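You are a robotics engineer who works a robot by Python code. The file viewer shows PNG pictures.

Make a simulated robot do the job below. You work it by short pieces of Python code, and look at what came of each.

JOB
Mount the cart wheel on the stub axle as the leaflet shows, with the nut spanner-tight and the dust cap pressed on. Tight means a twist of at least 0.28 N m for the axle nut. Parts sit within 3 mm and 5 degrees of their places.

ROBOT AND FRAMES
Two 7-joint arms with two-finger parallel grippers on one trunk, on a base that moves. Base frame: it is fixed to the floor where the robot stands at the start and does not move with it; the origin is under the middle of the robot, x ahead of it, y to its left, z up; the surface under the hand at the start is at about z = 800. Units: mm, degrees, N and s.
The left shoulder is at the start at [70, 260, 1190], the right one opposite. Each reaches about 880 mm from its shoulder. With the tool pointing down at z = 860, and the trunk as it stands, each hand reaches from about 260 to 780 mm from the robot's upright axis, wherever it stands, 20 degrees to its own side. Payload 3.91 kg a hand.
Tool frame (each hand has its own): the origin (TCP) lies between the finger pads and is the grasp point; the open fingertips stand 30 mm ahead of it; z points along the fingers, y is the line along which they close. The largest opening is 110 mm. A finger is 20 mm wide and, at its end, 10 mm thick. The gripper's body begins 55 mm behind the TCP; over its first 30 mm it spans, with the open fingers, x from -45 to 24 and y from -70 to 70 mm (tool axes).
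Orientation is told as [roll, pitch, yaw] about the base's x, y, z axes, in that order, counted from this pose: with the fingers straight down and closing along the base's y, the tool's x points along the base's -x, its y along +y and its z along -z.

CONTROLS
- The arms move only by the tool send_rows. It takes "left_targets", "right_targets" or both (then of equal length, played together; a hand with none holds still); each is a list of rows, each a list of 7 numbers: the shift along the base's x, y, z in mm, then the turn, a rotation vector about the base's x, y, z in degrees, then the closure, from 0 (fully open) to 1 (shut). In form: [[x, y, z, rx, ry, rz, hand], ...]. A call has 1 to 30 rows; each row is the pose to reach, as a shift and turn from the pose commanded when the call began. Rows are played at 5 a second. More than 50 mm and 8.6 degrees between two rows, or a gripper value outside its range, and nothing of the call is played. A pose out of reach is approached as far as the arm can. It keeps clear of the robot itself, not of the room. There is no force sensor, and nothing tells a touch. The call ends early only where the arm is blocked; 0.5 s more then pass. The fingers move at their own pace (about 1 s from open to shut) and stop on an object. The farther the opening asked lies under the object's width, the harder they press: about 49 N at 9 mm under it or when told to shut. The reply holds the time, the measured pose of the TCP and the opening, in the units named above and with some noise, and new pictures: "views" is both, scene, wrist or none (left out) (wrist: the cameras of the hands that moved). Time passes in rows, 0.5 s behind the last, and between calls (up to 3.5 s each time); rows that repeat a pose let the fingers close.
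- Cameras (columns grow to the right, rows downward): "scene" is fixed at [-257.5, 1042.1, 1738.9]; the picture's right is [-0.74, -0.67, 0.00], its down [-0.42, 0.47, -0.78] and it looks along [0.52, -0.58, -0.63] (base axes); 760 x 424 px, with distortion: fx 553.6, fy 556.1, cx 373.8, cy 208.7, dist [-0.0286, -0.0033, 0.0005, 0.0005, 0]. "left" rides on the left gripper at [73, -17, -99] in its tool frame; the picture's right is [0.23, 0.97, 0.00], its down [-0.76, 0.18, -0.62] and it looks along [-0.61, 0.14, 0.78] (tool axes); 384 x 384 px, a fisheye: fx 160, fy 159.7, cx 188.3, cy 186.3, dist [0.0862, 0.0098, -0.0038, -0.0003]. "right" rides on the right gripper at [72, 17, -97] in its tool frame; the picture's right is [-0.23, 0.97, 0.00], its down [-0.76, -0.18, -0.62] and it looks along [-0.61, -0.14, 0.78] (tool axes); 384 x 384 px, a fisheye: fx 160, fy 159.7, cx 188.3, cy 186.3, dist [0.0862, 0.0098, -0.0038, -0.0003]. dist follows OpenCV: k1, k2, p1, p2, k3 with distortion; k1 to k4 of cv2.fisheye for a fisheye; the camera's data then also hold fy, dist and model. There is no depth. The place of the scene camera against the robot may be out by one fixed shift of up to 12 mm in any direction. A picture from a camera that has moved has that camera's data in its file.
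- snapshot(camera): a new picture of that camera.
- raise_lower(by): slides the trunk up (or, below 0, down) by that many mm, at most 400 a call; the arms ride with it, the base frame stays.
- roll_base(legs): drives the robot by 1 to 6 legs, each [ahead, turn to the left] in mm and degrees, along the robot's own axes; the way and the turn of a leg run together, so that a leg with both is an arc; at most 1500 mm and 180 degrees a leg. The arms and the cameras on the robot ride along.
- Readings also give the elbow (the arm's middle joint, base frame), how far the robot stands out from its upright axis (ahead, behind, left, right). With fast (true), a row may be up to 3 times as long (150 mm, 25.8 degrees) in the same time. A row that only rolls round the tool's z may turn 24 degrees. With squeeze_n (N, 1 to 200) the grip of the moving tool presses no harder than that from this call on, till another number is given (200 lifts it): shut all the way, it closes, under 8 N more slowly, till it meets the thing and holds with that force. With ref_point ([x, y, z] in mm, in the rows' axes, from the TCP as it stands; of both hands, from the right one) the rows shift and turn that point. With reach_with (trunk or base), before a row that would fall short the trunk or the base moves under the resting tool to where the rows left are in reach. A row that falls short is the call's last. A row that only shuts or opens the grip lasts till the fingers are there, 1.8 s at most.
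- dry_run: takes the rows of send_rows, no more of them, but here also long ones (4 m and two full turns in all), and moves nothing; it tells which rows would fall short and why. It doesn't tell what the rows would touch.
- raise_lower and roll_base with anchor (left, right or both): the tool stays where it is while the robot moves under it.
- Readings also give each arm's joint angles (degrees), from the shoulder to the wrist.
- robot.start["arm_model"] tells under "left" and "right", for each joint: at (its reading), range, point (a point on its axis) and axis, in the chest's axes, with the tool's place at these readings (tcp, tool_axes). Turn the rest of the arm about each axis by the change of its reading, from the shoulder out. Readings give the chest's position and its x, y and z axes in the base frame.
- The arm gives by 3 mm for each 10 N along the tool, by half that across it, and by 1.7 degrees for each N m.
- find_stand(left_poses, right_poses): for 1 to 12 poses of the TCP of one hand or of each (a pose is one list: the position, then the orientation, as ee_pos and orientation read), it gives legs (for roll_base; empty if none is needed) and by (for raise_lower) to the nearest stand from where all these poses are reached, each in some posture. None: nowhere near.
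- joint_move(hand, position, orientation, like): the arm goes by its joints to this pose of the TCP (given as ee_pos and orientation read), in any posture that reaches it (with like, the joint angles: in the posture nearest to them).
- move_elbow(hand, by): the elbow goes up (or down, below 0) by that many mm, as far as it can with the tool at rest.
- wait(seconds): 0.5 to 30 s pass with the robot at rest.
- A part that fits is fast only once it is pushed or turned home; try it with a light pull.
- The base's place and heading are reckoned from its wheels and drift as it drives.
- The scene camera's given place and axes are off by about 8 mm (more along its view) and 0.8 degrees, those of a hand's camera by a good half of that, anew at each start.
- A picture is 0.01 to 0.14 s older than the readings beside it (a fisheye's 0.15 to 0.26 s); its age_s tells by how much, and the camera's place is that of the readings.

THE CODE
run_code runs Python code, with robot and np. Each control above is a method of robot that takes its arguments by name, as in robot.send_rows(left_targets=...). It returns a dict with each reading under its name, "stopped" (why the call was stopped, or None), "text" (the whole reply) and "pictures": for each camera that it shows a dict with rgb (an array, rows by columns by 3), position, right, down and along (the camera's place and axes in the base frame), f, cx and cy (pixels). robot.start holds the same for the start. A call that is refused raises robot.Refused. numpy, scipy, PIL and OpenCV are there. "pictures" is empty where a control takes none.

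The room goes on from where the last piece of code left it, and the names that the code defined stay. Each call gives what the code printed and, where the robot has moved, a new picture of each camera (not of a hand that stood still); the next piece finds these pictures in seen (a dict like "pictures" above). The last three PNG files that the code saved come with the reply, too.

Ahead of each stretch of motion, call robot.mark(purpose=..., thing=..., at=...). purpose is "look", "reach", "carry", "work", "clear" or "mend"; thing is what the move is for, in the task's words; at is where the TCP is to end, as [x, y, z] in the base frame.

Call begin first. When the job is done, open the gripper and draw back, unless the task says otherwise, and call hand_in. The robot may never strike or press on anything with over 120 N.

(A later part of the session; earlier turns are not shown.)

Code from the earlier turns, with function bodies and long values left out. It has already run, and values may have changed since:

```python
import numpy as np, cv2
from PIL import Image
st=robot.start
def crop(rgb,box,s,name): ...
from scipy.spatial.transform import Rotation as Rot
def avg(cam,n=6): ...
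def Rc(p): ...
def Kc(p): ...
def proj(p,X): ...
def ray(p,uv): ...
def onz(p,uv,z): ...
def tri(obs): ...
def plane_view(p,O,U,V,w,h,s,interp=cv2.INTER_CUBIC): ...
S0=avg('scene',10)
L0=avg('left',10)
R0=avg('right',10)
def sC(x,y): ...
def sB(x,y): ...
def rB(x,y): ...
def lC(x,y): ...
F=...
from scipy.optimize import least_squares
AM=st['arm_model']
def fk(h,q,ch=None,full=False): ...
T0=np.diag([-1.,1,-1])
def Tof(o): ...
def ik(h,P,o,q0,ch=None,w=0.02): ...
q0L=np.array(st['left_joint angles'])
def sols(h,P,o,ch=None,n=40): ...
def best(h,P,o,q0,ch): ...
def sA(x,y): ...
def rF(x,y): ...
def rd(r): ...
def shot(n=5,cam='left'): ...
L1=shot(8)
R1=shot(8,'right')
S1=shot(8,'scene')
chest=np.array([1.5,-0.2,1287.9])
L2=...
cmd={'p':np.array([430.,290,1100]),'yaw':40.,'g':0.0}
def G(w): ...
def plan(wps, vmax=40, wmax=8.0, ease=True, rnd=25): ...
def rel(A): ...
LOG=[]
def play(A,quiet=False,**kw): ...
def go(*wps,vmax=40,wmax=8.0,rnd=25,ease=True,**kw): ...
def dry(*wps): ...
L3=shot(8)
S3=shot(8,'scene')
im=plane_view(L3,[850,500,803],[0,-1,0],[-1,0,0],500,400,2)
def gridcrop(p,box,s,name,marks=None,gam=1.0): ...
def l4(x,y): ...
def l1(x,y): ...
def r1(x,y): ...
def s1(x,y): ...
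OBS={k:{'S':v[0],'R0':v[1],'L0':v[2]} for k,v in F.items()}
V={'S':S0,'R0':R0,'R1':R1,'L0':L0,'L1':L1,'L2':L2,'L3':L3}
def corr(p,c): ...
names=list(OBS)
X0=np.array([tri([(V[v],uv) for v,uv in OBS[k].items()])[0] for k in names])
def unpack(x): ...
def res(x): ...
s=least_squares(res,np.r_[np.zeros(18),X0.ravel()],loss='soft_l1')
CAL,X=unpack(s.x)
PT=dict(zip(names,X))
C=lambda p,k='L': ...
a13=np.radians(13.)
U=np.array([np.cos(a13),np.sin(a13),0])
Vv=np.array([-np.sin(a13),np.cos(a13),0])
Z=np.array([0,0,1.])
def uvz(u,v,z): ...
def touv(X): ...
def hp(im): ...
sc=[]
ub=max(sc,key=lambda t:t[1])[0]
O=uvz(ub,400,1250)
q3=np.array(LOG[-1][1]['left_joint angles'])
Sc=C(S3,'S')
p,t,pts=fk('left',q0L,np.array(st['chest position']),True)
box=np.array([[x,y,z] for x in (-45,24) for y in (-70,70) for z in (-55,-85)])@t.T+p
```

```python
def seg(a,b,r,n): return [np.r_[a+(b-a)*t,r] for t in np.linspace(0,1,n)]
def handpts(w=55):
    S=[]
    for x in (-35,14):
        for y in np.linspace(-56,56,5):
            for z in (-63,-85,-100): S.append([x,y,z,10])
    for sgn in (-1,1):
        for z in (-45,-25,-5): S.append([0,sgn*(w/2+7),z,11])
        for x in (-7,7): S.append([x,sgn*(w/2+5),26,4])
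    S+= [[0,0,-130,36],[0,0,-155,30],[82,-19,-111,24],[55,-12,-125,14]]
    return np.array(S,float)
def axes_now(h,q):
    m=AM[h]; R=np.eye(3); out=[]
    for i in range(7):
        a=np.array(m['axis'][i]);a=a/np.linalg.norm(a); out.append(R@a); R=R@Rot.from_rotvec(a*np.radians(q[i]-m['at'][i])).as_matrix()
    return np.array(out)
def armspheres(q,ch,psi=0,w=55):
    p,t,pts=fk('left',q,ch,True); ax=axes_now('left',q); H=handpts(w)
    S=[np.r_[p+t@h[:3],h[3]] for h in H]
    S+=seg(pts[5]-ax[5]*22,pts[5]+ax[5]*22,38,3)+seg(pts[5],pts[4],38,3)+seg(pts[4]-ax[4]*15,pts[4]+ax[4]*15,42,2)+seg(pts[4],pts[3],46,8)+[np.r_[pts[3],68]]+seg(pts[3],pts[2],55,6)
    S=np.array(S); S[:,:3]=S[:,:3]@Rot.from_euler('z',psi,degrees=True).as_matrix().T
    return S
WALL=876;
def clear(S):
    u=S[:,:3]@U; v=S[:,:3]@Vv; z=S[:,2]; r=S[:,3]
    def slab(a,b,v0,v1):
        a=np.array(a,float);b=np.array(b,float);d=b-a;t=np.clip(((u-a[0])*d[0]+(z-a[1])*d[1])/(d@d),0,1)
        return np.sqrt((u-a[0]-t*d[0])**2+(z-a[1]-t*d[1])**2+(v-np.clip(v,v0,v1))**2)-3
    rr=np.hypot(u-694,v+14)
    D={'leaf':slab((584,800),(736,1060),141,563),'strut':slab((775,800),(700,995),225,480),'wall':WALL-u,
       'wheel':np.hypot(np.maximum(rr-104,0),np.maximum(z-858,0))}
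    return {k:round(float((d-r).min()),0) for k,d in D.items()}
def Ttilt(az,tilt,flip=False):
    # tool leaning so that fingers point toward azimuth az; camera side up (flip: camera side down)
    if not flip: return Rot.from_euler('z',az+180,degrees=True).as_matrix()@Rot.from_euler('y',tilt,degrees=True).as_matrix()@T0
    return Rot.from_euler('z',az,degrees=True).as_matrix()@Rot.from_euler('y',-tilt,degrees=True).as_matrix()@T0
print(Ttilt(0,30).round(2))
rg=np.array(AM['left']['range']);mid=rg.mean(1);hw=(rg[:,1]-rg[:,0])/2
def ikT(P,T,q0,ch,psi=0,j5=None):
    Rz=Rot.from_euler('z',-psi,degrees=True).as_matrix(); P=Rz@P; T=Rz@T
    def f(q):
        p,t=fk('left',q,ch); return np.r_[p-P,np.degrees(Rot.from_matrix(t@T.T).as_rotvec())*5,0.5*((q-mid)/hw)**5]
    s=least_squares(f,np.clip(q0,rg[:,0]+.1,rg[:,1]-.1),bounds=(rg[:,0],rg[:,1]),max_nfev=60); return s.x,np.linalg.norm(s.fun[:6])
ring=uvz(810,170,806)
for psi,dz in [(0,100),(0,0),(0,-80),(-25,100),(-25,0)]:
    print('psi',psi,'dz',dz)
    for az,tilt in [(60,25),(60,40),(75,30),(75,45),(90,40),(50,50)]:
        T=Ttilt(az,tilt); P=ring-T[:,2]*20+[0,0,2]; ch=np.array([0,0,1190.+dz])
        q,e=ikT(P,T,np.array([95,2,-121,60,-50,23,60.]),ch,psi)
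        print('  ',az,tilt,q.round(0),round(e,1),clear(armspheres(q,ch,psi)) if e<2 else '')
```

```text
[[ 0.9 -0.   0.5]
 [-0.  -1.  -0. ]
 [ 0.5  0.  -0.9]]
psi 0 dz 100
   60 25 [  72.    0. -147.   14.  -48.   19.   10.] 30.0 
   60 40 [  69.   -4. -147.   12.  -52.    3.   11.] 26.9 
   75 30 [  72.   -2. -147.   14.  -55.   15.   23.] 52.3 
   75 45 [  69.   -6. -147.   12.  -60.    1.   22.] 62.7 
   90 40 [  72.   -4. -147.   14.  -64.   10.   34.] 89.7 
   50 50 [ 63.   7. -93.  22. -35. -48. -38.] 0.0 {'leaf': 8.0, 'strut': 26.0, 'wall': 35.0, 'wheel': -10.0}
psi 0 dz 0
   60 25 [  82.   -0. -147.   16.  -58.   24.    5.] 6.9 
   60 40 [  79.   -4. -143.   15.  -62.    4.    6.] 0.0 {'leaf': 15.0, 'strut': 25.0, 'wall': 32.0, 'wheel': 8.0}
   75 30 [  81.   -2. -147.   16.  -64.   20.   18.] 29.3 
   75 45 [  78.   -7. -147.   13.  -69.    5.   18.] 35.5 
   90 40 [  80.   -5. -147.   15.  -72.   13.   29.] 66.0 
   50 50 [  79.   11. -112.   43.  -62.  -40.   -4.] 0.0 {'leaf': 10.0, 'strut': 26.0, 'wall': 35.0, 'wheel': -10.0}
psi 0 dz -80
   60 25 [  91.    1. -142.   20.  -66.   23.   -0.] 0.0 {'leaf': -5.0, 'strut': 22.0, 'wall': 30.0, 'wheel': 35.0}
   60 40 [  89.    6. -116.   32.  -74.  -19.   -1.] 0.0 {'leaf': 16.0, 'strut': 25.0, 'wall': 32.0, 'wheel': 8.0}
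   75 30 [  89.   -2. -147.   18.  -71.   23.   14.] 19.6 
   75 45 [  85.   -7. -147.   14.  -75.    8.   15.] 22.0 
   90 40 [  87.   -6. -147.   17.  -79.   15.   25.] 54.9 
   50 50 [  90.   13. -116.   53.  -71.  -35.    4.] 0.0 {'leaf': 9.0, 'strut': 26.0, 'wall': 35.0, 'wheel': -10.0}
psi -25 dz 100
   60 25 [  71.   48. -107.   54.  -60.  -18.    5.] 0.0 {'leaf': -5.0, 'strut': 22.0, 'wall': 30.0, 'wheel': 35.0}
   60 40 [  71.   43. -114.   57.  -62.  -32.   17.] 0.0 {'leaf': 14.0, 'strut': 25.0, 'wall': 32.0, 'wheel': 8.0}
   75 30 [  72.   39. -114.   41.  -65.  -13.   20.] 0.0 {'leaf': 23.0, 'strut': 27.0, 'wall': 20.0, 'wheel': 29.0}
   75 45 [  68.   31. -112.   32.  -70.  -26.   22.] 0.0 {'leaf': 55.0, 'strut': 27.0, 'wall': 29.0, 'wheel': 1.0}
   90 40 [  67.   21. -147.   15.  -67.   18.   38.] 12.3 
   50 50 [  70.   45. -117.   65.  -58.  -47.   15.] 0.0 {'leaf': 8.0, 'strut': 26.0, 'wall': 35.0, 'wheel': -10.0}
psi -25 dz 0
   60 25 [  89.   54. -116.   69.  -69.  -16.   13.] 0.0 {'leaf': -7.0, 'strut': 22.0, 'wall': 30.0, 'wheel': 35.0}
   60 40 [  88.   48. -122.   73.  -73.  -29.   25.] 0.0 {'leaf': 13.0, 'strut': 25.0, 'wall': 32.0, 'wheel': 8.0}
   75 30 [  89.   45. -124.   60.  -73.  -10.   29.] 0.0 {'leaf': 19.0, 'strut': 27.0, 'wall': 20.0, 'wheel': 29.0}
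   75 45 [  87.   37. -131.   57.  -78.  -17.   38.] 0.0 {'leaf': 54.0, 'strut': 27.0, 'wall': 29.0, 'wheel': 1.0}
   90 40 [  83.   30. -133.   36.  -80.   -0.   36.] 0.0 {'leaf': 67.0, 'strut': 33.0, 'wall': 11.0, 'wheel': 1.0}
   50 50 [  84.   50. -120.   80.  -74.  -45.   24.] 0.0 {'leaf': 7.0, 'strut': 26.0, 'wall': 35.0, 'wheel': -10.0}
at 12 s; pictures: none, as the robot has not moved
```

```python
cmd['tilt']=0.0
def Ryt(yaw,tilt): return Rot.from_euler('z',yaw,degrees=True)*Rot.from_euler('y',tilt,degrees=True)
def full(w): return list(w)+[0.]*(6-len(w))
def cur(): return np.r_[cmd['p'],cmd['yaw'],cmd['g'],cmd['tilt']]
def plan(wps,vmax=40,wmax=8.0,ease=True,rnd=25):
    W=np.array([cur()]+[full(w) for w in wps],float)
    pts=[W[0]]
    for i in range(1,len(W)-1):
        a,b,c=W[i-1],W[i],W[i+1]; la=np.linalg.norm((b-a)[:3])+1e-9; lc=np.linalg.norm((c-b)[:3])+1e-9
        d=min(rnd,la*.45,lc*.45); p0=b+(a-b)*d/la; p1=b+(c-b)*d/lc
        for t in np.linspace(0,1,9): pts.append((1-t)**2*p0+2*t*(1-t)*b+t*t*p1)
    pts.append(W[-1]); pts=np.array(pts); D=np.diff(pts,axis=0)
    cost=np.maximum(np.linalg.norm(D[:,:3],axis=1)/vmax,np.hypot(D[:,3],D[:,5])/wmax)+1e-6
    s=np.r_[0,np.cumsum(cost)]; T=s[-1]
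    n=int(np.ceil(T))
    if ease and T>1:
        while True:
            v=np.minimum(1,np.minimum((np.arange(n)+1)*.45,(n-np.arange(n))*.34))
            if v.sum()>=T: break
            n+=1
    else: v=np.ones(max(n,1))
    u=np.cumsum(v)/v.sum()*T
    return np.array([[np.interp(x,s,pts[:,k]) for k in range(6)] for x in u])
def rel(A):
    R0_=Ryt(cmd['yaw'],cmd['tilt']); out=[]
    for a in A:
        a=full(a); rv=np.degrees((Ryt(a[3],a[5])*R0_.inv()).as_rotvec())
        out.append([float(x) for x in list(np.array(a[:3])-cmd['p'])+list(rv)+[np.clip(a[4],0,1)]])
    return out
def play(A,quiet=False,**kw):
    A=np.array([full(a) for a in A],float)
    for i in range(0,len(A),30):
        B=A[i:i+30]; r=robot.send_rows(left_targets=rel(B),**kw)
        cmd['p']=B[-1,:3].copy(); cmd['yaw']=B[-1,3]; cmd['g']=B[-1,4]; cmd['tilt']=B[-1,5]
        LOG.append((B[-1].copy(),{k:v for k,v in r.items() if k!='pictures'}))
        extra=[l for l in r['text'].split('\n') if not l.startswith(('time_s','left_','right_','trunk travel','robot x','stands out','chest','left joints allow'))]
        if not quiet or r['stopped'] or extra: print('cmd',B[-1].round(2),'| got',r['left_ee_pos'],r['left_orientation'],'w',r['left_width'],'q',r['left_joint angles'],'ch',r['chest position'][2],r['stopped'],extra)
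        if r['stopped'] or any('short' in e for e in extra): raise RuntimeError('stopped: '+r['text'])
    return r
def dryp(A): 
    A=np.array(A); 
    if len(A)>30: A=A[np.unique(np.linspace(0,len(A)-1,30).round().astype(int))]
    return robot.dry_run(left_targets=rel(A))['text']
def chk(A,q0,ch,psi=0,step=2):
    q=np.array(q0,float)
    for a in list(A[::step])+[A[-1]]:
        q,e=ikT(a[:3],Ryt(a[3],a[5]).as_matrix()@T0,q,ch,psi); print(a.round(0),q.round(0),round(e,1),clear(armspheres(q,ch,psi,110*(1-a[4]))))
P1=uvz(715,20,940)
A=plan([(500,125,945,170,G(58),10),(*P1,255,G(54),36)])
print(dryp(A)); chk(A,q3,chest)
# fan cage rim
cage=[(C(S1,'S'),s1(*x)) for x in [(1025,250),(960,350),(925,480),(928,600),(985,705),(1090,730),(1240,680),(1250,72),(1350,62),(1450,140)]]+[(C(R1,'R'),r1(*x)) for x in [(665,510),(620,590),(540,650),(340,722),(220,730),(100,670),(78,610)]]
def fr(x):
    n=np.array([np.cos(x[3])*np.cos(x[4]),np.sin(x[3])*np.cos(x[4]),np.sin(x[4])]); o=[]
    for p,uv in cage:
        d=ray(p,uv); X=p['position']+d*((x[:3]-p['position'])@n)/(d@n); o.append(np.linalg.norm(X-x[:3])-x[5])
    return o
s=least_squares(fr,[450,-290,990,np.pi,0,210]); print(s.x[:3],np.degrees(s.x[3:5]),s.x[5],np.round(s.fun))
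```

```text
left hand would fall short: row 21, 22 (row 21: joint 3 at its end (1 is at the shoulder); short by 5.0 mm and 2.0 degrees; another posture of the arm reaches the last pose; with reach_with the robot looks for a place from which the rows are in reach)
[400. 144. 902. 103.   0.   0.] [  90.   18. -119.  119.  -64.  -14.  -69.] 0.0 {'leaf': 160.0, 'strut': 249.0, 'wall': 301.0, 'wheel': 133.0}
[422. 140. 912. 118.   0.   3.] [  91.   20. -117.  117.  -63.  -12.  -58.] 0.0 {'leaf': 152.0, 'strut': 238.0, 'wall': 301.0, 'wheel': 115.0}
[446. 135. 922. 134.   0.   5.] [  92.   20. -116.  114.  -63.  -12.  -45.] 0.0 {'leaf': 146.0, 'strut': 232.0, 'wall': 301.0, 'wheel': 101.0}
[469. 131. 932. 149.   0.   7.] [  93.   20. -115.  112.  -63.  -12.  -31.] 0.0 {'leaf': 142.0, 'strut': 225.0, 'wall': 301.0, 'wheel': 90.0}
[493. 128. 941. 165.   0.   9.] [  94.   18. -116.  109.  -63.  -13.  -17.] 0.0 {'leaf': 137.0, 'strut': 217.0, 'wall': 279.0, 'wheel': 82.0}
[523. 132. 944. 180.   0.  13.] [  95.   16. -117.  105.  -64.  -14.   -3.] 0.0 {'leaf': 123.0, 'strut': 206.0, 'wall': 256.0, 'wheel': 71.0}
[556. 141. 944. 195.   0.  18.] [  96.   14. -119.   99.  -65.  -16.    9.] 0.0 {'leaf': 104.0, 'strut': 193.0, 'wall': 234.0, 'wheel': 56.0}
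[590. 151. 943. 210.   0.  22.] [  96.    9. -122.   90.  -67.  -15.   22.] 0.0 {'leaf': 90.0, 'strut': 183.0, 'wall': 216.0, 'wheel': 54.0}
[624. 161. 942. 225.   0.  27.] [  95.    3. -125.   77.  -70.  -11.   31.] 0.0 {'leaf': 81.0, 'strut': 177.0, 'wall': 195.0, 'wheel': 53.0}
[658. 170. 941. 240.   1.  31.] [  92.   -5. -129.   56.  -75.   -3.   34.] 0.0 {'leaf': 80.0, 'strut': 172.0, 'wall': 156.0, 'wheel': 53.0}
[686. 179. 940. 252.   1.  35.] [  82.  -19. -147.   17.  -78.   16.   26.] 5.8 {'leaf': 82.0, 'strut': 166.0, 'wall': 126.0, 'wheel': 53.0}
[692. 180. 940. 255.   1.  36.] [  82.  -19. -147.   17.  -78.   16.   28.] 14.8 {'leaf': 79.0, 'strut': 162.0, 'wall': 124.0, 'wheel': 54.0}
[ 437.1 -288.4  990.4] [163.    0.8] 205.35565090303035 [-3.  2. -1. -1.  2. -3.  1. -3. -0. -0.  1.  2.  0. -0.  3.  1.  0.]
at 12 s; pictures: scene
```

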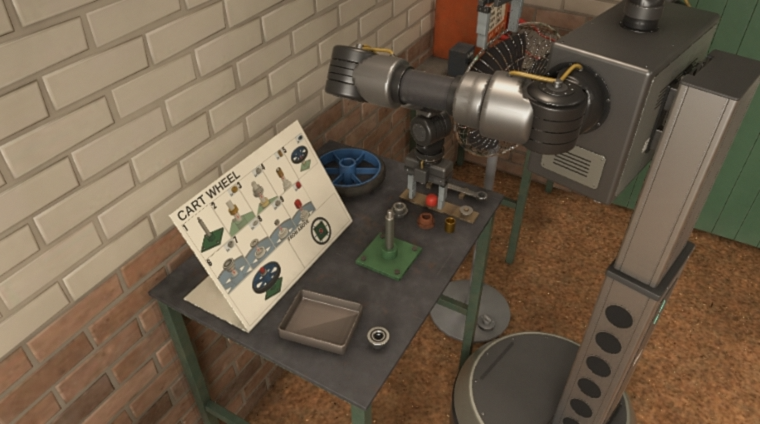

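```python
robot.mark(purpose='reach',thing='the amber spacer ring of step 2',at=[635,160,942])
A=plan([(500,125,945,170,G(62),10),(635,160,942,230,G(56),28)])
print(dryp(A)); r=play(A)
L4=shot(8); gridcrop(L4,(0,0,384,260),4,'a.png')
```

```text
every row is in reach
cmd [635.  160.  942.  230.    0.5  28. ] | got [635.1, 160.1, 942.2] [0.3, 27.9, -129.9] w 55.7 q [92.4, 1.1, -122.4, 69.6, -74.2, -11.0, 31.0] ch 1290.6 None []
at 17 s; pictures: scene, left, a.png
```

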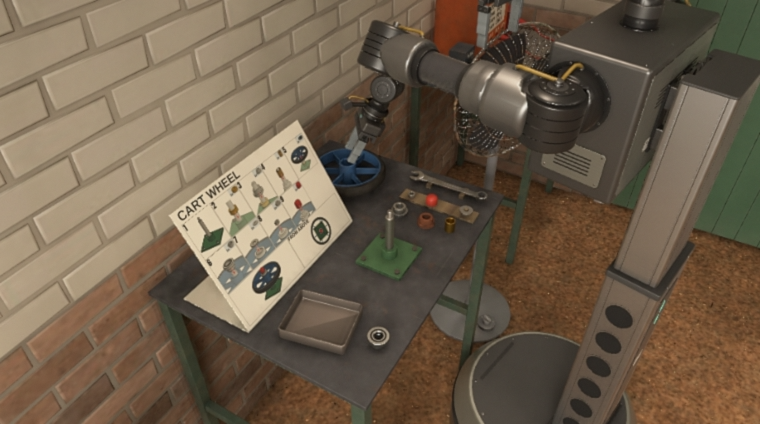

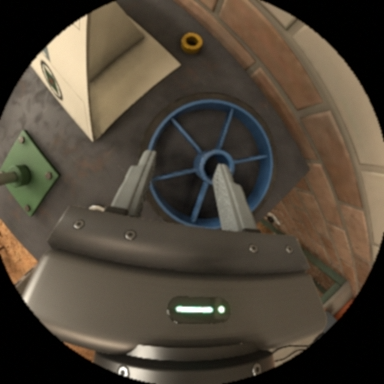

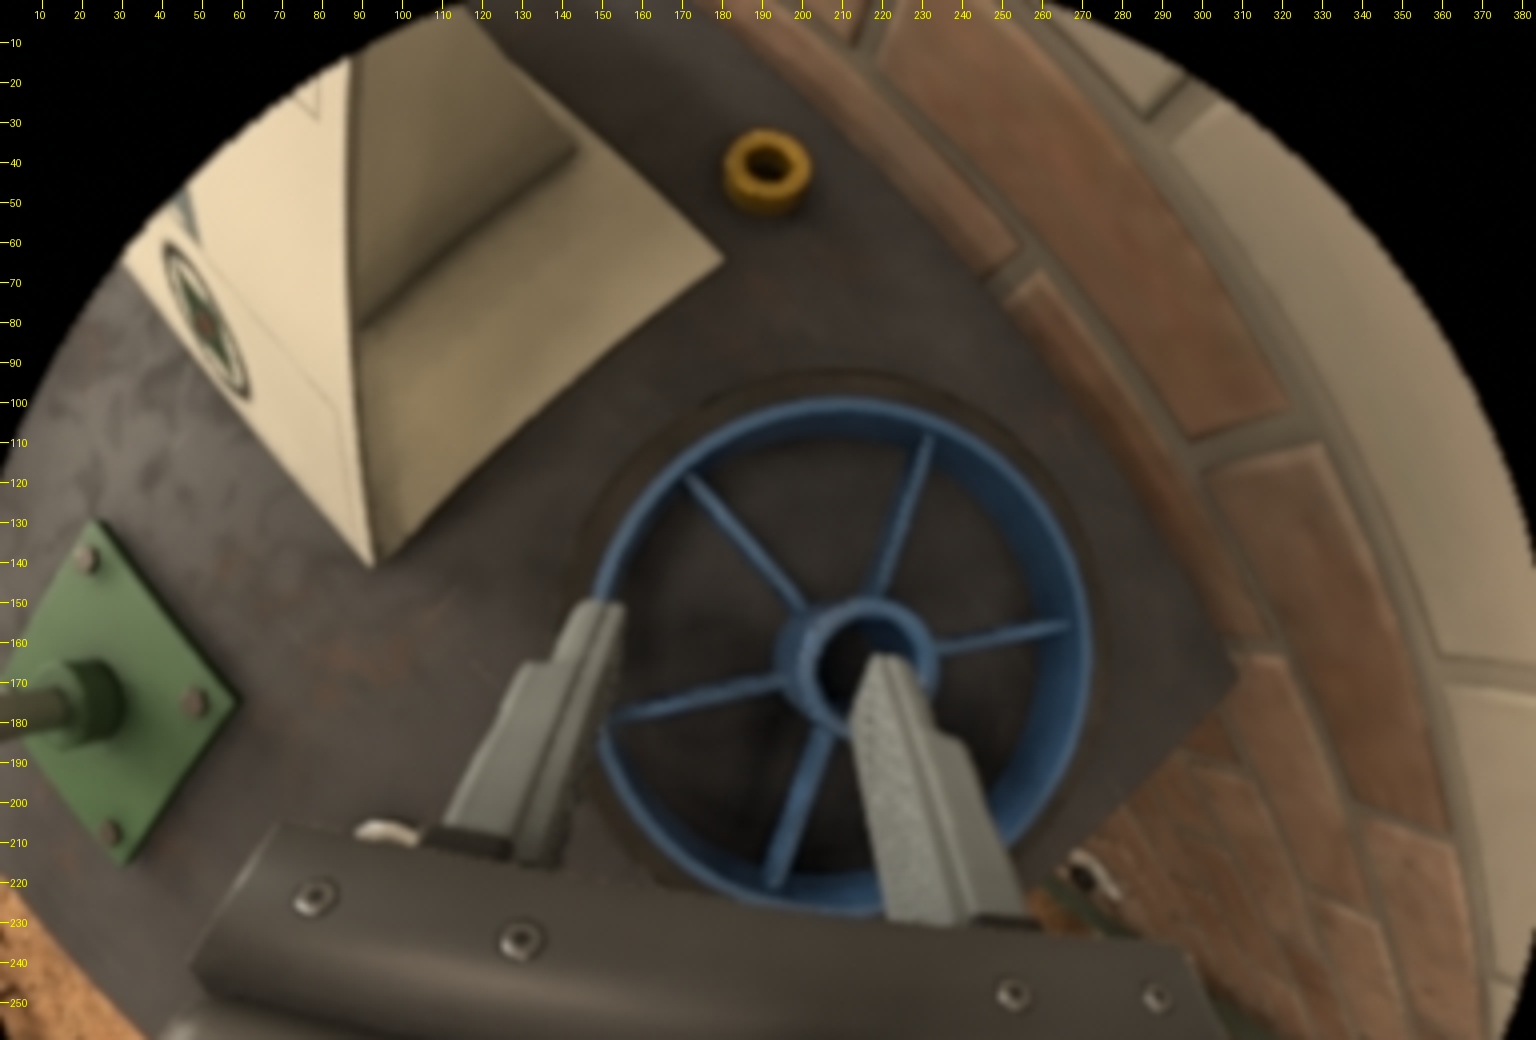

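```python
V['L4']=L4
for k,v in dict(leafBR=(372,567),pl4=(241,701),pl3=(96,517),pl1=(123,867),bolt3=(86,559),bolt4=(195,703),bolt1=(110,833),hub=(869,669),tabBR=(1240,682)).items(): OBS[k]['L4']=l4(*v)
OBS['baseBR']={'L4':l4(726,259),'L3':(4.5,168.2)}
OBS['strut']={'L4':l4(581,150),'L3':(22,200.5)}
names=list(OBS)
X0=np.array([tri([(C(V[v],v[0]),uv) for v,uv in OBS[k].items()])[0] for k in names])
def res(x):
    c,X=unpack(x); VV={v:corr(p,c[v[0]]) for v,p in V.items()}; out=[]; D=dict(zip(names,X))
    for k,Xk in zip(names,X):
        for v,uv in OBS[k].items(): out+=list((proj(VV[v],Xk)-uv)/0.5)
    for grp in (['pl1','pl2','pl3','pl4'],['bolt1','bolt2','bolt3','bolt4'],['strip1','strip2','strip3','strip4'],['tabFR','tabBR','tabFL']):
        z=np.array([D[k][2] for k in grp]); out+=list((z-z.mean())/.7)
    return np.r_[out,c['S']/[10,10,12,.6,.6,.6],c['L']/[3,3,4,.4,.4,.4],c['R']/[3,3,4,.4,.4,.4]]
s=least_squares(res,np.r_[CAL['S'],CAL['L'],CAL['R'],X0.ravel()],loss='soft_l1'); CAL,X=unpack(s.x); PT=dict(zip(names,X))
print({k:v.round(2).tolist() for k,v in CAL.items()},np.std(s.fun)*.5)
for k in names: print(k,PT[k],touv(PT[k]))
def circ(c,r,n=60): 
    a=np.linspace(0,2*np.pi,n,endpoint=False); return np.array(c)+r*np.stack([np.cos(a),np.sin(a),0*a],1)
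for z in (810,814,818): print(z,onz(C(L4),l4(768,164),z),touv(onz(C(L4),l4(768,164),z)))
c=onz(C(L4),l4(768,164),814)
gridcrop(L4,(170,20,215,65),20,'a.png',[proj(C(L4),circ(c,17)),proj(C(L4),circ(c,10)),proj(C(L4),circ(c-[0,0,14],17))],gam=.7)
def toolpts(row,X):
    return np.array(row[:3])+np.array(X)@(Ryt(row[3],row[5]).as_matrix()@T0).T
tips=[[x,sg*(55.7/2+y),30] for x in np.linspace(-10,10,11) for sg in (-1,1) for y in (0,10)]+[[x,sg*55.7/2,z] for x in (-10,10) for sg in(-1,1) for z in np.linspace(-40,30,20)]
gridcrop(L4,(100,130,270,235),9,'b.png',[proj(C(L4),toolpts(cur(),tips))],gam=.8)
```

```text
{'S': [4.38, 3.04, -2.56, 0.05, 0.97, 0.52], 'L': [0.4, -1.67, -0.15, -0.36, -0.24, -0.26], 'R': [-2.17, 2.52, -12.49, 0.16, 0.0, 0.5]} 0.33070498262811127
sleeve_top [332.2 123.5 832.2] [351.4  45.6 832.2]
cone_top [392.5 145.3 824.1] [415.2  53.3 824.1]
brgA_top [472.2 158.8 823.4] [495.8  48.5 823.4]
washer [335.3  48.3 821.4] [337.6 -28.3 821.4]
nut [489.2  86.9 817.9] [496.2 -25.4 817.9]
cap [430.3  73.8 818.7] [435.9 -24.9 818.7]
ring [340.8 -32.5 822.6] [ 324.7 -108.3  822.6]
jaw [535.7  13.9 819.8] [ 525.2 -106.9  819.8]
brgB_top [225.3 509.7 824.6] [334.2 446.  824.6]
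axle_tip [379.3 303.  946.2] [437.8 209.9 946.2]
axle_sh [378.5 304.9 927.5] [437.4 211.9 927.5]
bolt1 [344.5 248.6 813.5] [391.6 164.7 813.5]
bolt2 [324.4 338.1 813.6] [392.1 256.5 813.6]
bolt4 [433.7 268.6 813.4] [483.  164.1 813.4]
pl1 [334.3 232.2 808.2] [377.9 151.  808.2]
pl2 [307.3 349.7 809.3] [378.1 271.6 809.3]
pl4 [451.8 258.3 808.5] [498.3 150.1 808.5]
leafBR [536.6 270.8 805.3] [583.8 143.2 805.3]
leafBL [442.6 680.9 805.2] [584.4 563.9 805.2]
strip1 [301.6  64.  807.1] [308.2  -5.5 807.1]
strip2 [513.4 112.5 807.4] [525.6  -5.9 807.4]
hub [680.9 144.  859.9] [695.8 -12.8 859.9]
leafTR [ 687.1  303.  1062.2] [ 737.7  140.6 1062.2]
tabFR [ 310.6 -100.1  798.1] [ 280.1 -167.4  798.1]
tabBR [882.   28.3 798.2] [ 865.8 -170.9  798.2]
tabFL [139.8 635.9 798.3] [279.3 588.2 798.3]
strip3 [522.6  70.2 807.6] [525.  -49.1 807.6]
strip4 [311.4  21.  807.3] [308.2 -49.6 807.3]
pl3 [424.3 375.2 808.4] [497.8 270.1 808.4]
bolt3 [413.7 358.2 813.6] [483.6 255.9 813.6]
fan [ 398.2 -278.5  999.9] [ 325.4 -360.9  999.9]
baseBR [725.  315.7 801.4] [777.4 144.6 801.4]
strut [695.  392.1 805.9] [765.4 225.7 805.9]
810 [760.6 346.  810. ] [819.  166.1 810. ]
814 [758.6 343.5 814. ] [816.4 164.1 814. ]
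818 [756.6 341.  818. ] [813.9 162.1 818. ]
at 17 s; pictures: a.png, b.png
```

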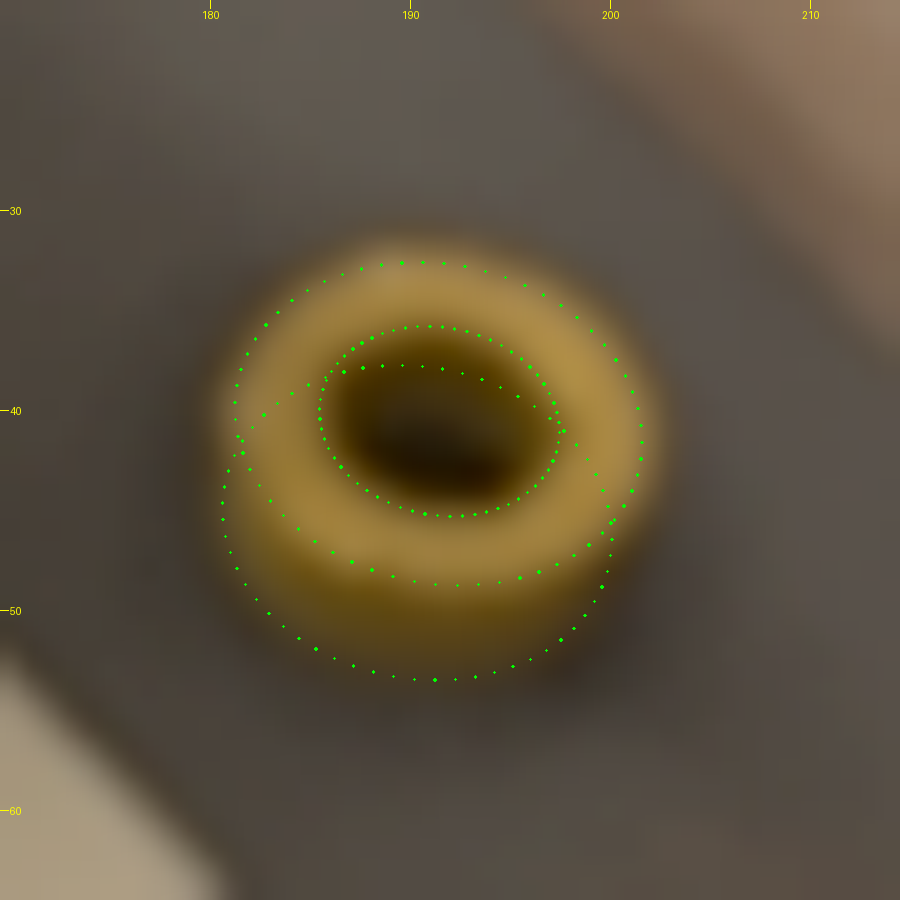

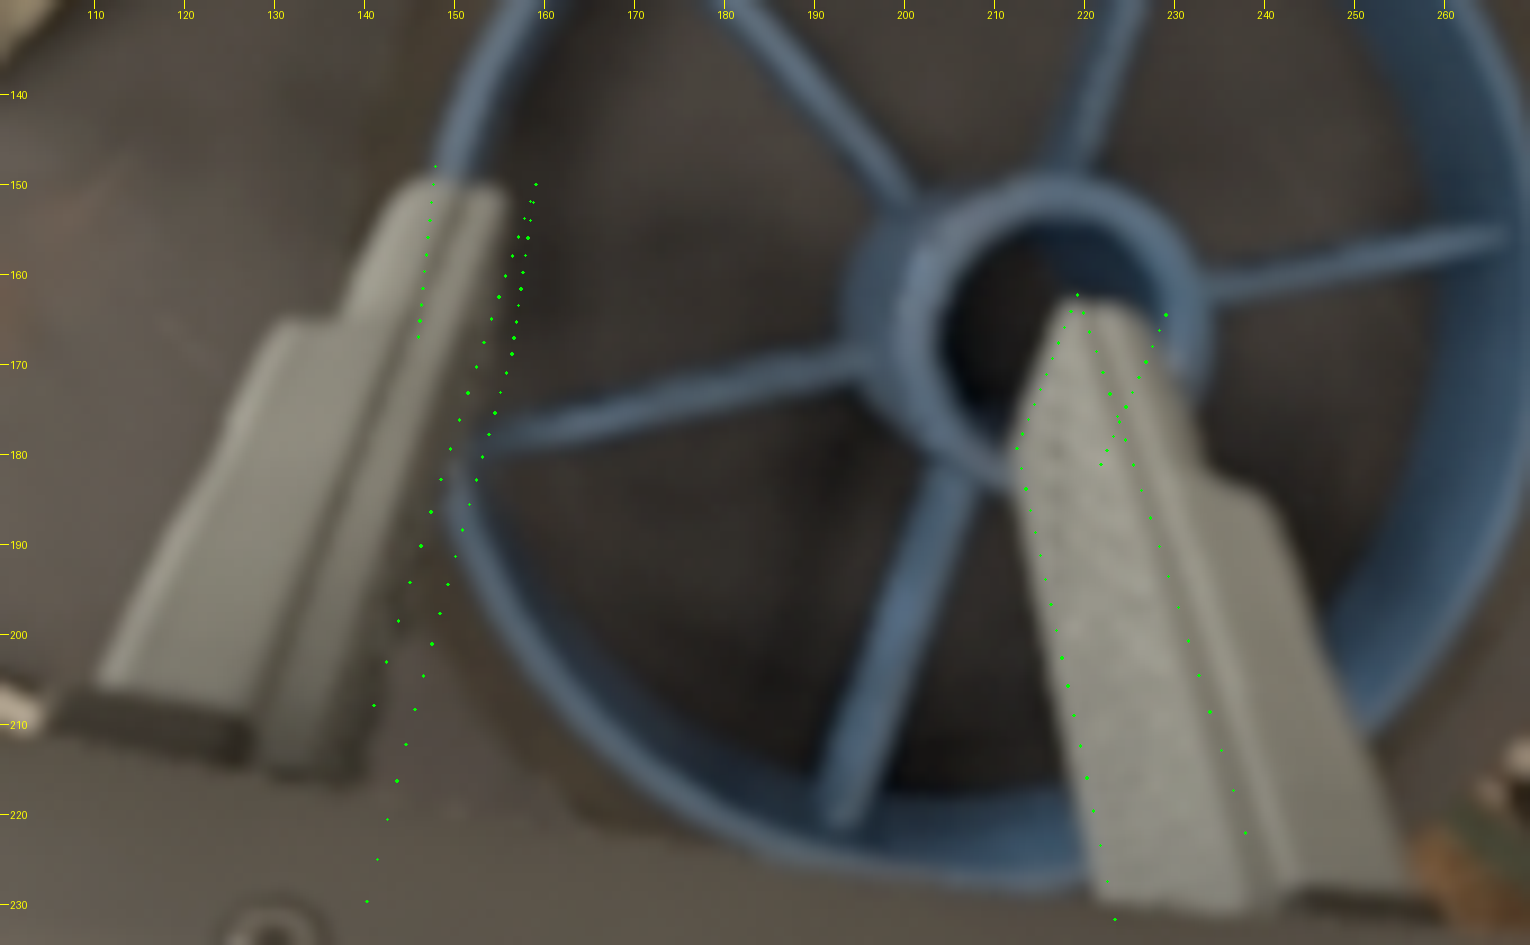

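```python
WALL=878; ring=np.array([758.6,343.5,807.])
def tcp_for(c,ztip,yaw,tilt,d=6):
    T=Ryt(yaw,tilt).as_matrix()@T0; az=np.radians(yaw-180)
    tip=np.array([c[0]+d*np.cos(az),c[1]+d*np.sin(az),ztip]); return tip-30*T[:,2]
def ev(P,yaw,tilt,psi,dz=100,q0=(95,20,-121,90,-60,0,0),w=50):
    ch=np.array([0,0,1190.+dz]); q,e=ikT(np.array(P,float),Ryt(yaw,tilt).as_matrix()@T0,np.array(q0,float),ch,psi); return q.round(0),round(e,1),clear(armspheres(q,ch,psi,w))
for psi in (-15,-20,-25):
    print('psi',psi)
    for yaw,tilt in [(248,36),(252,36),(255,34),(252,40)]: print('  ring',yaw,tilt,*ev(tcp_for(ring,808,yaw,tilt),yaw,tilt,psi))
    for nm,P,yaw,tilt in [('axle tilt hi',(379,305,990),252,36),('axle tilt lo',(379,305,860),252,36),('axle tilt hi',(379,305,990),320,36),('axle hi',(379,305,1030),193,0),('axle',(379,305,950),193,0),('wheel',(681,144,865),193,0),('brgB',(225,510,845),193,0),('washer',(335,48,845),193,0)]:
        print('  ',nm,*ev(P,yaw,tilt,psi)[:2])
print('wheel psi0',ev((681,144,865),193,0,0))
```

```text
psi -15
  ring 248 36 [  69.   18. -103.   16.  -62.  -23.   -4.] 0.0 {'leaf': 32.0, 'strut': 38.0, 'wall': 27.0, 'wheel': 22.0}
  ring 252 36 [  70.   11. -147.   14.  -60.   14.   23.] 3.6 {'leaf': 32.0, 'strut': 36.0, 'wall': 26.0, 'wheel': 22.0}
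  ring 255 34 [  71.   12. -147.   14.  -60.   16.   25.] 8.3 {'leaf': 28.0, 'strut': 35.0, 'wall': 25.0, 'wheel': 26.0}
  ring 252 40 [  69.   10. -147.   13.  -61.   10.   23.] 6.3 {'leaf': 39.0, 'strut': 35.0, 'wall': 31.0, 'wheel': 14.0}
   axle tilt hi [ 102.   19. -147.  144.  -79.  -15.  118.] 29.3
   axle tilt lo [  81.   19. -147.  130.  -84.  -31.  119.] 3.0
   axle tilt hi [ 108.   42. -138.  128.  -75.   18.  140.] 0.0
   axle hi [ 132.   66. -147.  144.  -66.   -2.    7.] 20.6
   axle [  98.   69. -124.  143.  -71.  -19.    7.] 0.0
   wheel [  82.   25. -113.   58.  -64.    7.  -26.] 0.0
   brgB [  39.  103. -115.  123.  -15.  -22.  -62.] 0.0
   washer [  79.   12. -123.  125.  -66.  -29.   48.] 0.0
psi -20
  ring 248 36 [  72.   30. -112.   36.  -65.  -21.   12.] 0.0 {'leaf': 29.0, 'strut': 38.0, 'wall': 27.0, 'wheel': 22.0}
  ring 252 36 [  71.   27. -111.   28.  -66.  -18.   11.] 0.0 {'leaf': 37.0, 'strut': 38.0, 'wall': 23.0, 'wheel': 22.0}
  ring 255 34 [  70.   23. -113.   18.  -66.  -12.    9.] 0.0 {'leaf': 38.0, 'strut': 38.0, 'wall': 18.0, 'wheel': 25.0}
  ring 252 40 [  70.   24. -113.   25.  -67.  -21.   12.] 0.0 {'leaf': 46.0, 'strut': 38.0, 'wall': 26.0, 'wheel': 14.0}
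   axle tilt hi [ 100.   26. -147.  144.  -82.  -16.  119.] 45.2
   axle tilt lo [  79.   25. -147.  132.  -84.  -33.  121.] 10.4
   axle tilt hi [ 109.   50. -140.  132.  -77.   16.  142.] 0.0
   axle hi [ 137.   78. -147.  144.  -76.    1.    4.] 34.7
   axle [ 115.   74. -147.  144.  -64.  -21.    4.] 4.4
   wheel [  82.   34. -112.   66.  -63.    4.  -23.] 0.0
   brgB [  36.  104. -124.  122.   -3.  -20.  -64.] 0.0
   washer [  78.   16. -124.  129.  -66.  -32.   53.] 0.0
psi -25
  ring 248 36 [  71.   40. -109.   47.  -66.  -25.   16.] 0.0 {'leaf': 28.0, 'strut': 38.0, 'wall': 27.0, 'wheel': 22.0}
  ring 252 36 [  70.   38. -106.   40.  -68.  -25.   16.] 0.0 {'leaf': 36.0, 'strut': 38.0, 'wall': 23.0, 'wheel': 22.0}
  ring 255 34 [  72.   36. -112.   37.  -68.  -17.   19.] 0.0 {'leaf': 37.0, 'strut': 38.0, 'wall': 18.0, 'wheel': 25.0}
  ring 252 40 [  69.   36. -106.   39.  -69.  -28.   17.] 0.0 {'leaf': 45.0, 'strut': 38.0, 'wall': 26.0, 'wheel': 14.0}
   axle tilt hi [  98.   34. -147.  144.  -84.  -17.  119.] 59.7
   axle tilt lo [  77.   31. -147.  134.  -84.  -35.  123.] 16.6
   axle tilt hi [ 110.   58. -142.  136.  -79.   14.  143.] 0.0
   axle hi [ 140.   86. -147.  144.  -84.    1.    4.] 49.9
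   axle [ 119.   88. -147.  144.  -72.  -20.    0.] 14.6
   wheel [  82.   43. -110.   73.  -63.    1.  -20.] 0.0
   brgB [  36.  104. -136.  120.   10.  -19.  -65.] 0.0
   washer [  77.   20. -125.  132.  -67.  -35.   57.] 0.0
wheel psi0 (array([  79.,  -10., -147.,   21.,  -51.,   44.,  -25.]), np.float64(1.7), {'leaf': 84.0, 'strut': 168.0, 'wall': 77.0, 'wheel': -4.0})
at 17 s; pictures: none, as the robot has not moved
```

```python
robot.mark(purpose='reach',thing='the amber spacer ring of step 2',at=[752,322,832])
r=robot.roll_base(legs=[[0,-23]],anchor='left'); print(r['text'])
L5=shot(8); gridcrop(L5,(0,0,384,260),4,'a.png')
```

```text
time_s: 20.8
left_ee_pos: [631.6, 167.2, 941.3]
left_orientation: [0.2, 27.8, -129.5]
left_width: 55.7
left_joint angles: [96.5, 33.9, -125.8, 101.0, -78.9, -18.9, 51.8]
left_elbow: [537.8, 263.2, 1304.2]
right_ee_pos: [306.2, -82.5, 1320.1]
right_orientation: [0.0, 0.1, -22.3]
right_width: 109.9
right_joint angles: [137.3, -2.6, -80.4, 105.5, -79.9, 46.9, -153.3]
right_elbow: [219.0, -318.4, 1570.4]
trunk travel left (down, up): [-797.0, 143.0]
robot x, y, heading: [3.3, -1.0, -22.2]
stands out: [574.0, 284.0, 532.0, 323.0]
chest position: [-0.2, -0.4, 1286.7]
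chest axes: [[0.9249, -0.3802, -0.0001], [0.3802, 0.9249, -0.0004], [0.0003, 0.0004, 1.0]]
at 21 s; pictures: scene, right, left, a.png
```

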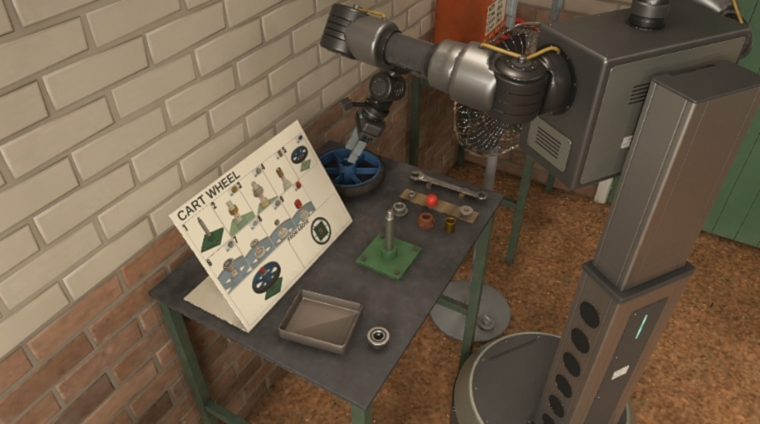

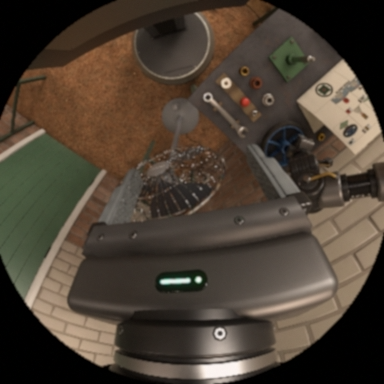

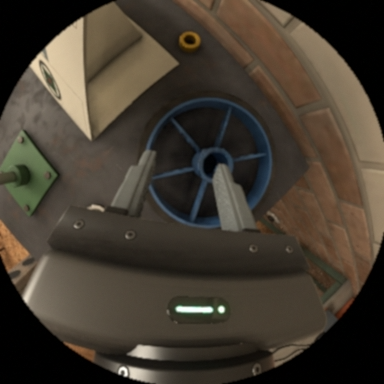

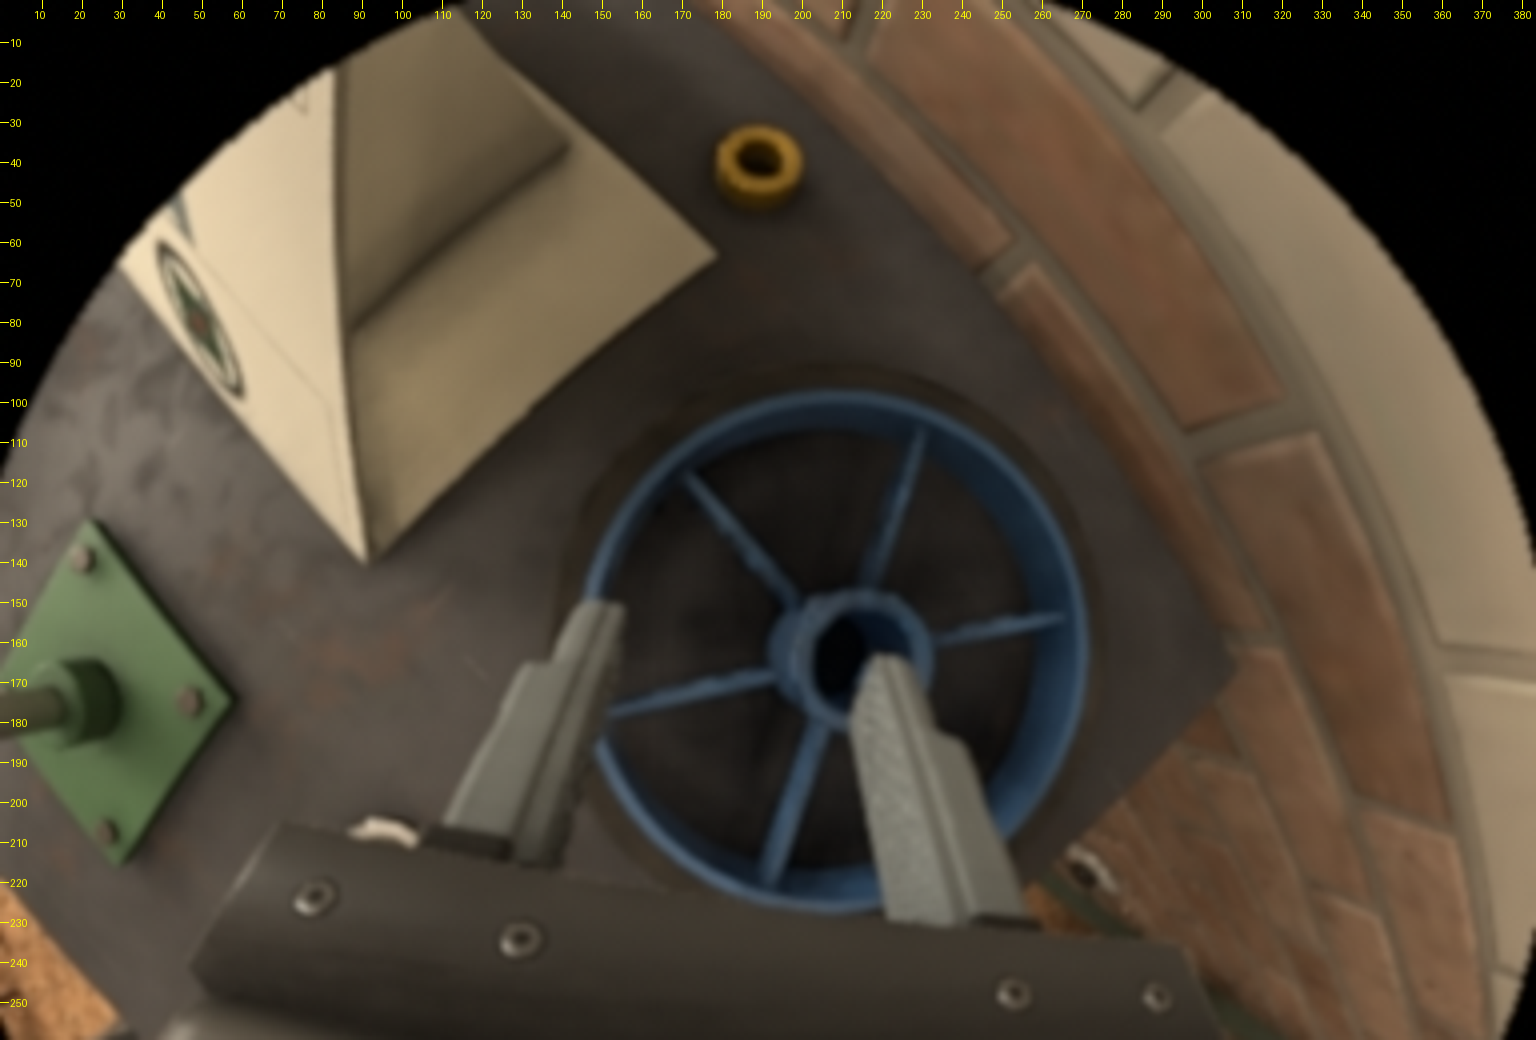

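```python
def w2o(X,d): return np.asarray(X,float)@Rot.from_euler('z',d[2],degrees=True).as_matrix().T+[d[0],d[1],0]
def drift(p,obs,d0=(0,0,0)):
    s=least_squares(lambda d:np.concatenate([proj(C(p),w2o(PT[k],d))-uv for k,uv in obs.items()]),d0); return s.x,s.fun
o5={k:l4(*v) for k,v in dict(leafBR=(366,565),pl4=(237,700),pl3=(91,518),pl1=(119,868),bolt3=(81,559),bolt4=(191,703),bolt1=(106,833),baseBR=(718,255),strut=(573,148)).items()}
DR,f=drift(L5,o5); print(DR.round(2).tolist(),f)
c5=onz(C(L5),l4(759,160),814); print(c5,w2o([758.6,343.5,814],DR))
cmd['p']=np.array([631.6,167.2,941.3]); cmd['yaw']=230.5; cmd['tilt']=27.9
YAW,TILT=252.,36.
Pg=tcp_for(c5,808,YAW,TILT); Tg=Ryt(YAW,TILT).as_matrix()@T0; Ph=Pg-Tg[:,2]*35+[0,0,8]; print(Pg,Ph)
A=plan([(715,235,915,248,G(54),35),(*Ph,YAW,G(54),TILT)],vmax=30)
print(dryp(A))
def o2w(X,d): return (np.asarray(X,float)-[d[0],d[1],0])@Rot.from_euler('z',d[2],degrees=True).as_matrix()
Aw=np.vstack([A,np.r_[Pg,YAW,G(54),TILT]]); Aw[:,:3]=o2w(Aw[:,:3],DR)
chk(Aw,r['left_joint angles'],np.array([0,0,1287.]),-23,1)
```

```text
[-1.95, 3.27, 0.74] [ 0.6  0.5 -0.4 -0.1  0.3 -0.3  0.4 -0.4  0.6  0.   0.1 -0.2 -0.  -0.1 -0.4  0.3 -0.6  0.1]
[752.8 357.1 814. ] [752.1 356.6 814. ]
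[749.2 346.  832.3] [742.9 326.4 868.6]
every row is in reach
[646. 164. 938. 233.   0.  29.] [  99.   31. -133.   98.  -74.  -15.   53.] 0.0 {'leaf': 83.0, 'strut': 176.0, 'wall': 173.0, 'wheel': 50.0}
[666. 179. 932. 237.   0.  30.] [  97.   31. -133.   91.  -74.  -14.   52.] 0.0 {'leaf': 76.0, 'strut': 163.0, 'wall': 149.0, 'wheel': 44.0}
[688. 197. 925. 241.   1.  32.] [  95.   30. -133.   83.  -75.  -13.   50.] 0.0 {'leaf': 61.0, 'strut': 147.0, 'wall': 122.0, 'wheel': 37.0}
[710. 215. 918. 246.   1.  34.] [  92.   29. -132.   74.  -75.  -11.   47.] 0.0 {'leaf': 48.0, 'strut': 133.0, 'wall': 96.0, 'wheel': 30.0}
[725. 238. 907. 249.   1.  35.] [  89.   30. -130.   66.  -75.  -12.   43.] 0.0 {'leaf': 34.0, 'strut': 114.0, 'wall': 76.0, 'wheel': 23.0}
[733. 263. 894. 250.   1.  35.] [  86.   32. -127.   62.  -75.  -14.   38.] 0.0 {'leaf': 23.0, 'strut': 93.0, 'wall': 62.0, 'wheel': 36.0}
[741. 288. 882. 251.   1.  36.] [  83.   34. -123.   56.  -74.  -16.   33.] 0.0 {'leaf': 26.0, 'strut': 72.0, 'wall': 48.0, 'wheel': 44.0}
[746. 305. 873. 252.   1.  36.] [  80.   35. -120.   51.  -73.  -17.   28.] 0.0 {'leaf': 32.0, 'strut': 59.0, 'wall': 38.0, 'wheel': 36.0}
[749. 313. 869. 252.   1.  36.] [  79.   35. -118.   49.  -72.  -18.   26.] 0.0 {'leaf': 34.0, 'strut': 53.0, 'wall': 33.0, 'wheel': 34.0}
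[756. 333. 832. 252.   1.  36.] [  70.   34. -104.   36.  -68.  -25.   12.] 0.0 {'leaf': 36.0, 'strut': 36.0, 'wall': 22.0, 'wheel': 22.0}
[756. 333. 832. 252.   1.  36.] [ 68.  35. -97.  36. -69. -31.   9.] 0.0 {'leaf': 30.0, 'strut': 36.0, 'wall': 22.0, 'wheel': 22.0}
at 21 s; pictures: scene
```

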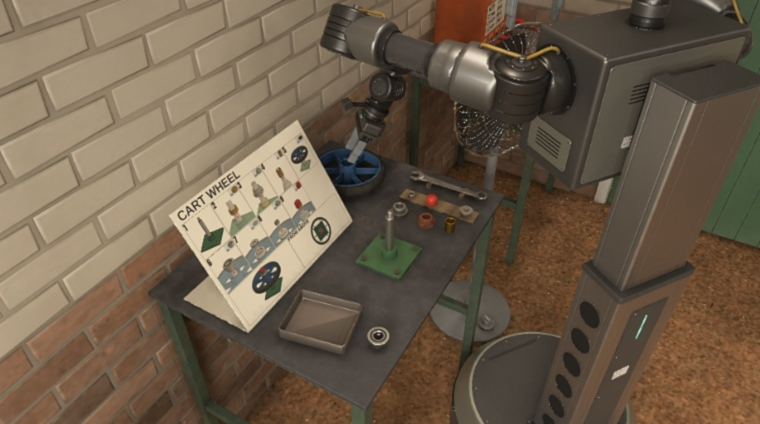

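```python
robot.mark(purpose='reach',thing='the amber spacer ring of step 2',at=[float(x) for x in Pg])
A=plan([(728,238,912,249,G(54),35),(*Ph,YAW,G(54),TILT)],vmax=30)
print(dryp(A)); r=play(A)
def nowclear(r,psi):
    return clear(armspheres(r['left_joint angles'],np.array([0,0,r['chest position'][2]]),psi,r['left_width']))
print(nowclear(r,-23))
L6=shot(8); gridcrop(L6,(40,0,340,240),5,'a.png',[proj(C(L6),circ(c5,17.5,30))],gam=.7)
```

```text
every row is in reach
cmd [742.9 326.4 868.6 252.    0.5  36. ] | got [744.2, 328.5, 868.2] [0.2, 35.9, -108.1] w 54.9 q [82.0, 34.5, -128.9, 52.6, -68.0, -12.3, 30.6] ch 1288.7 None []
{'leaf': 32.0, 'strut': 48.0, 'wall': 33.0, 'wheel': 36.0}
at 23 s; pictures: scene, left, a.png
```

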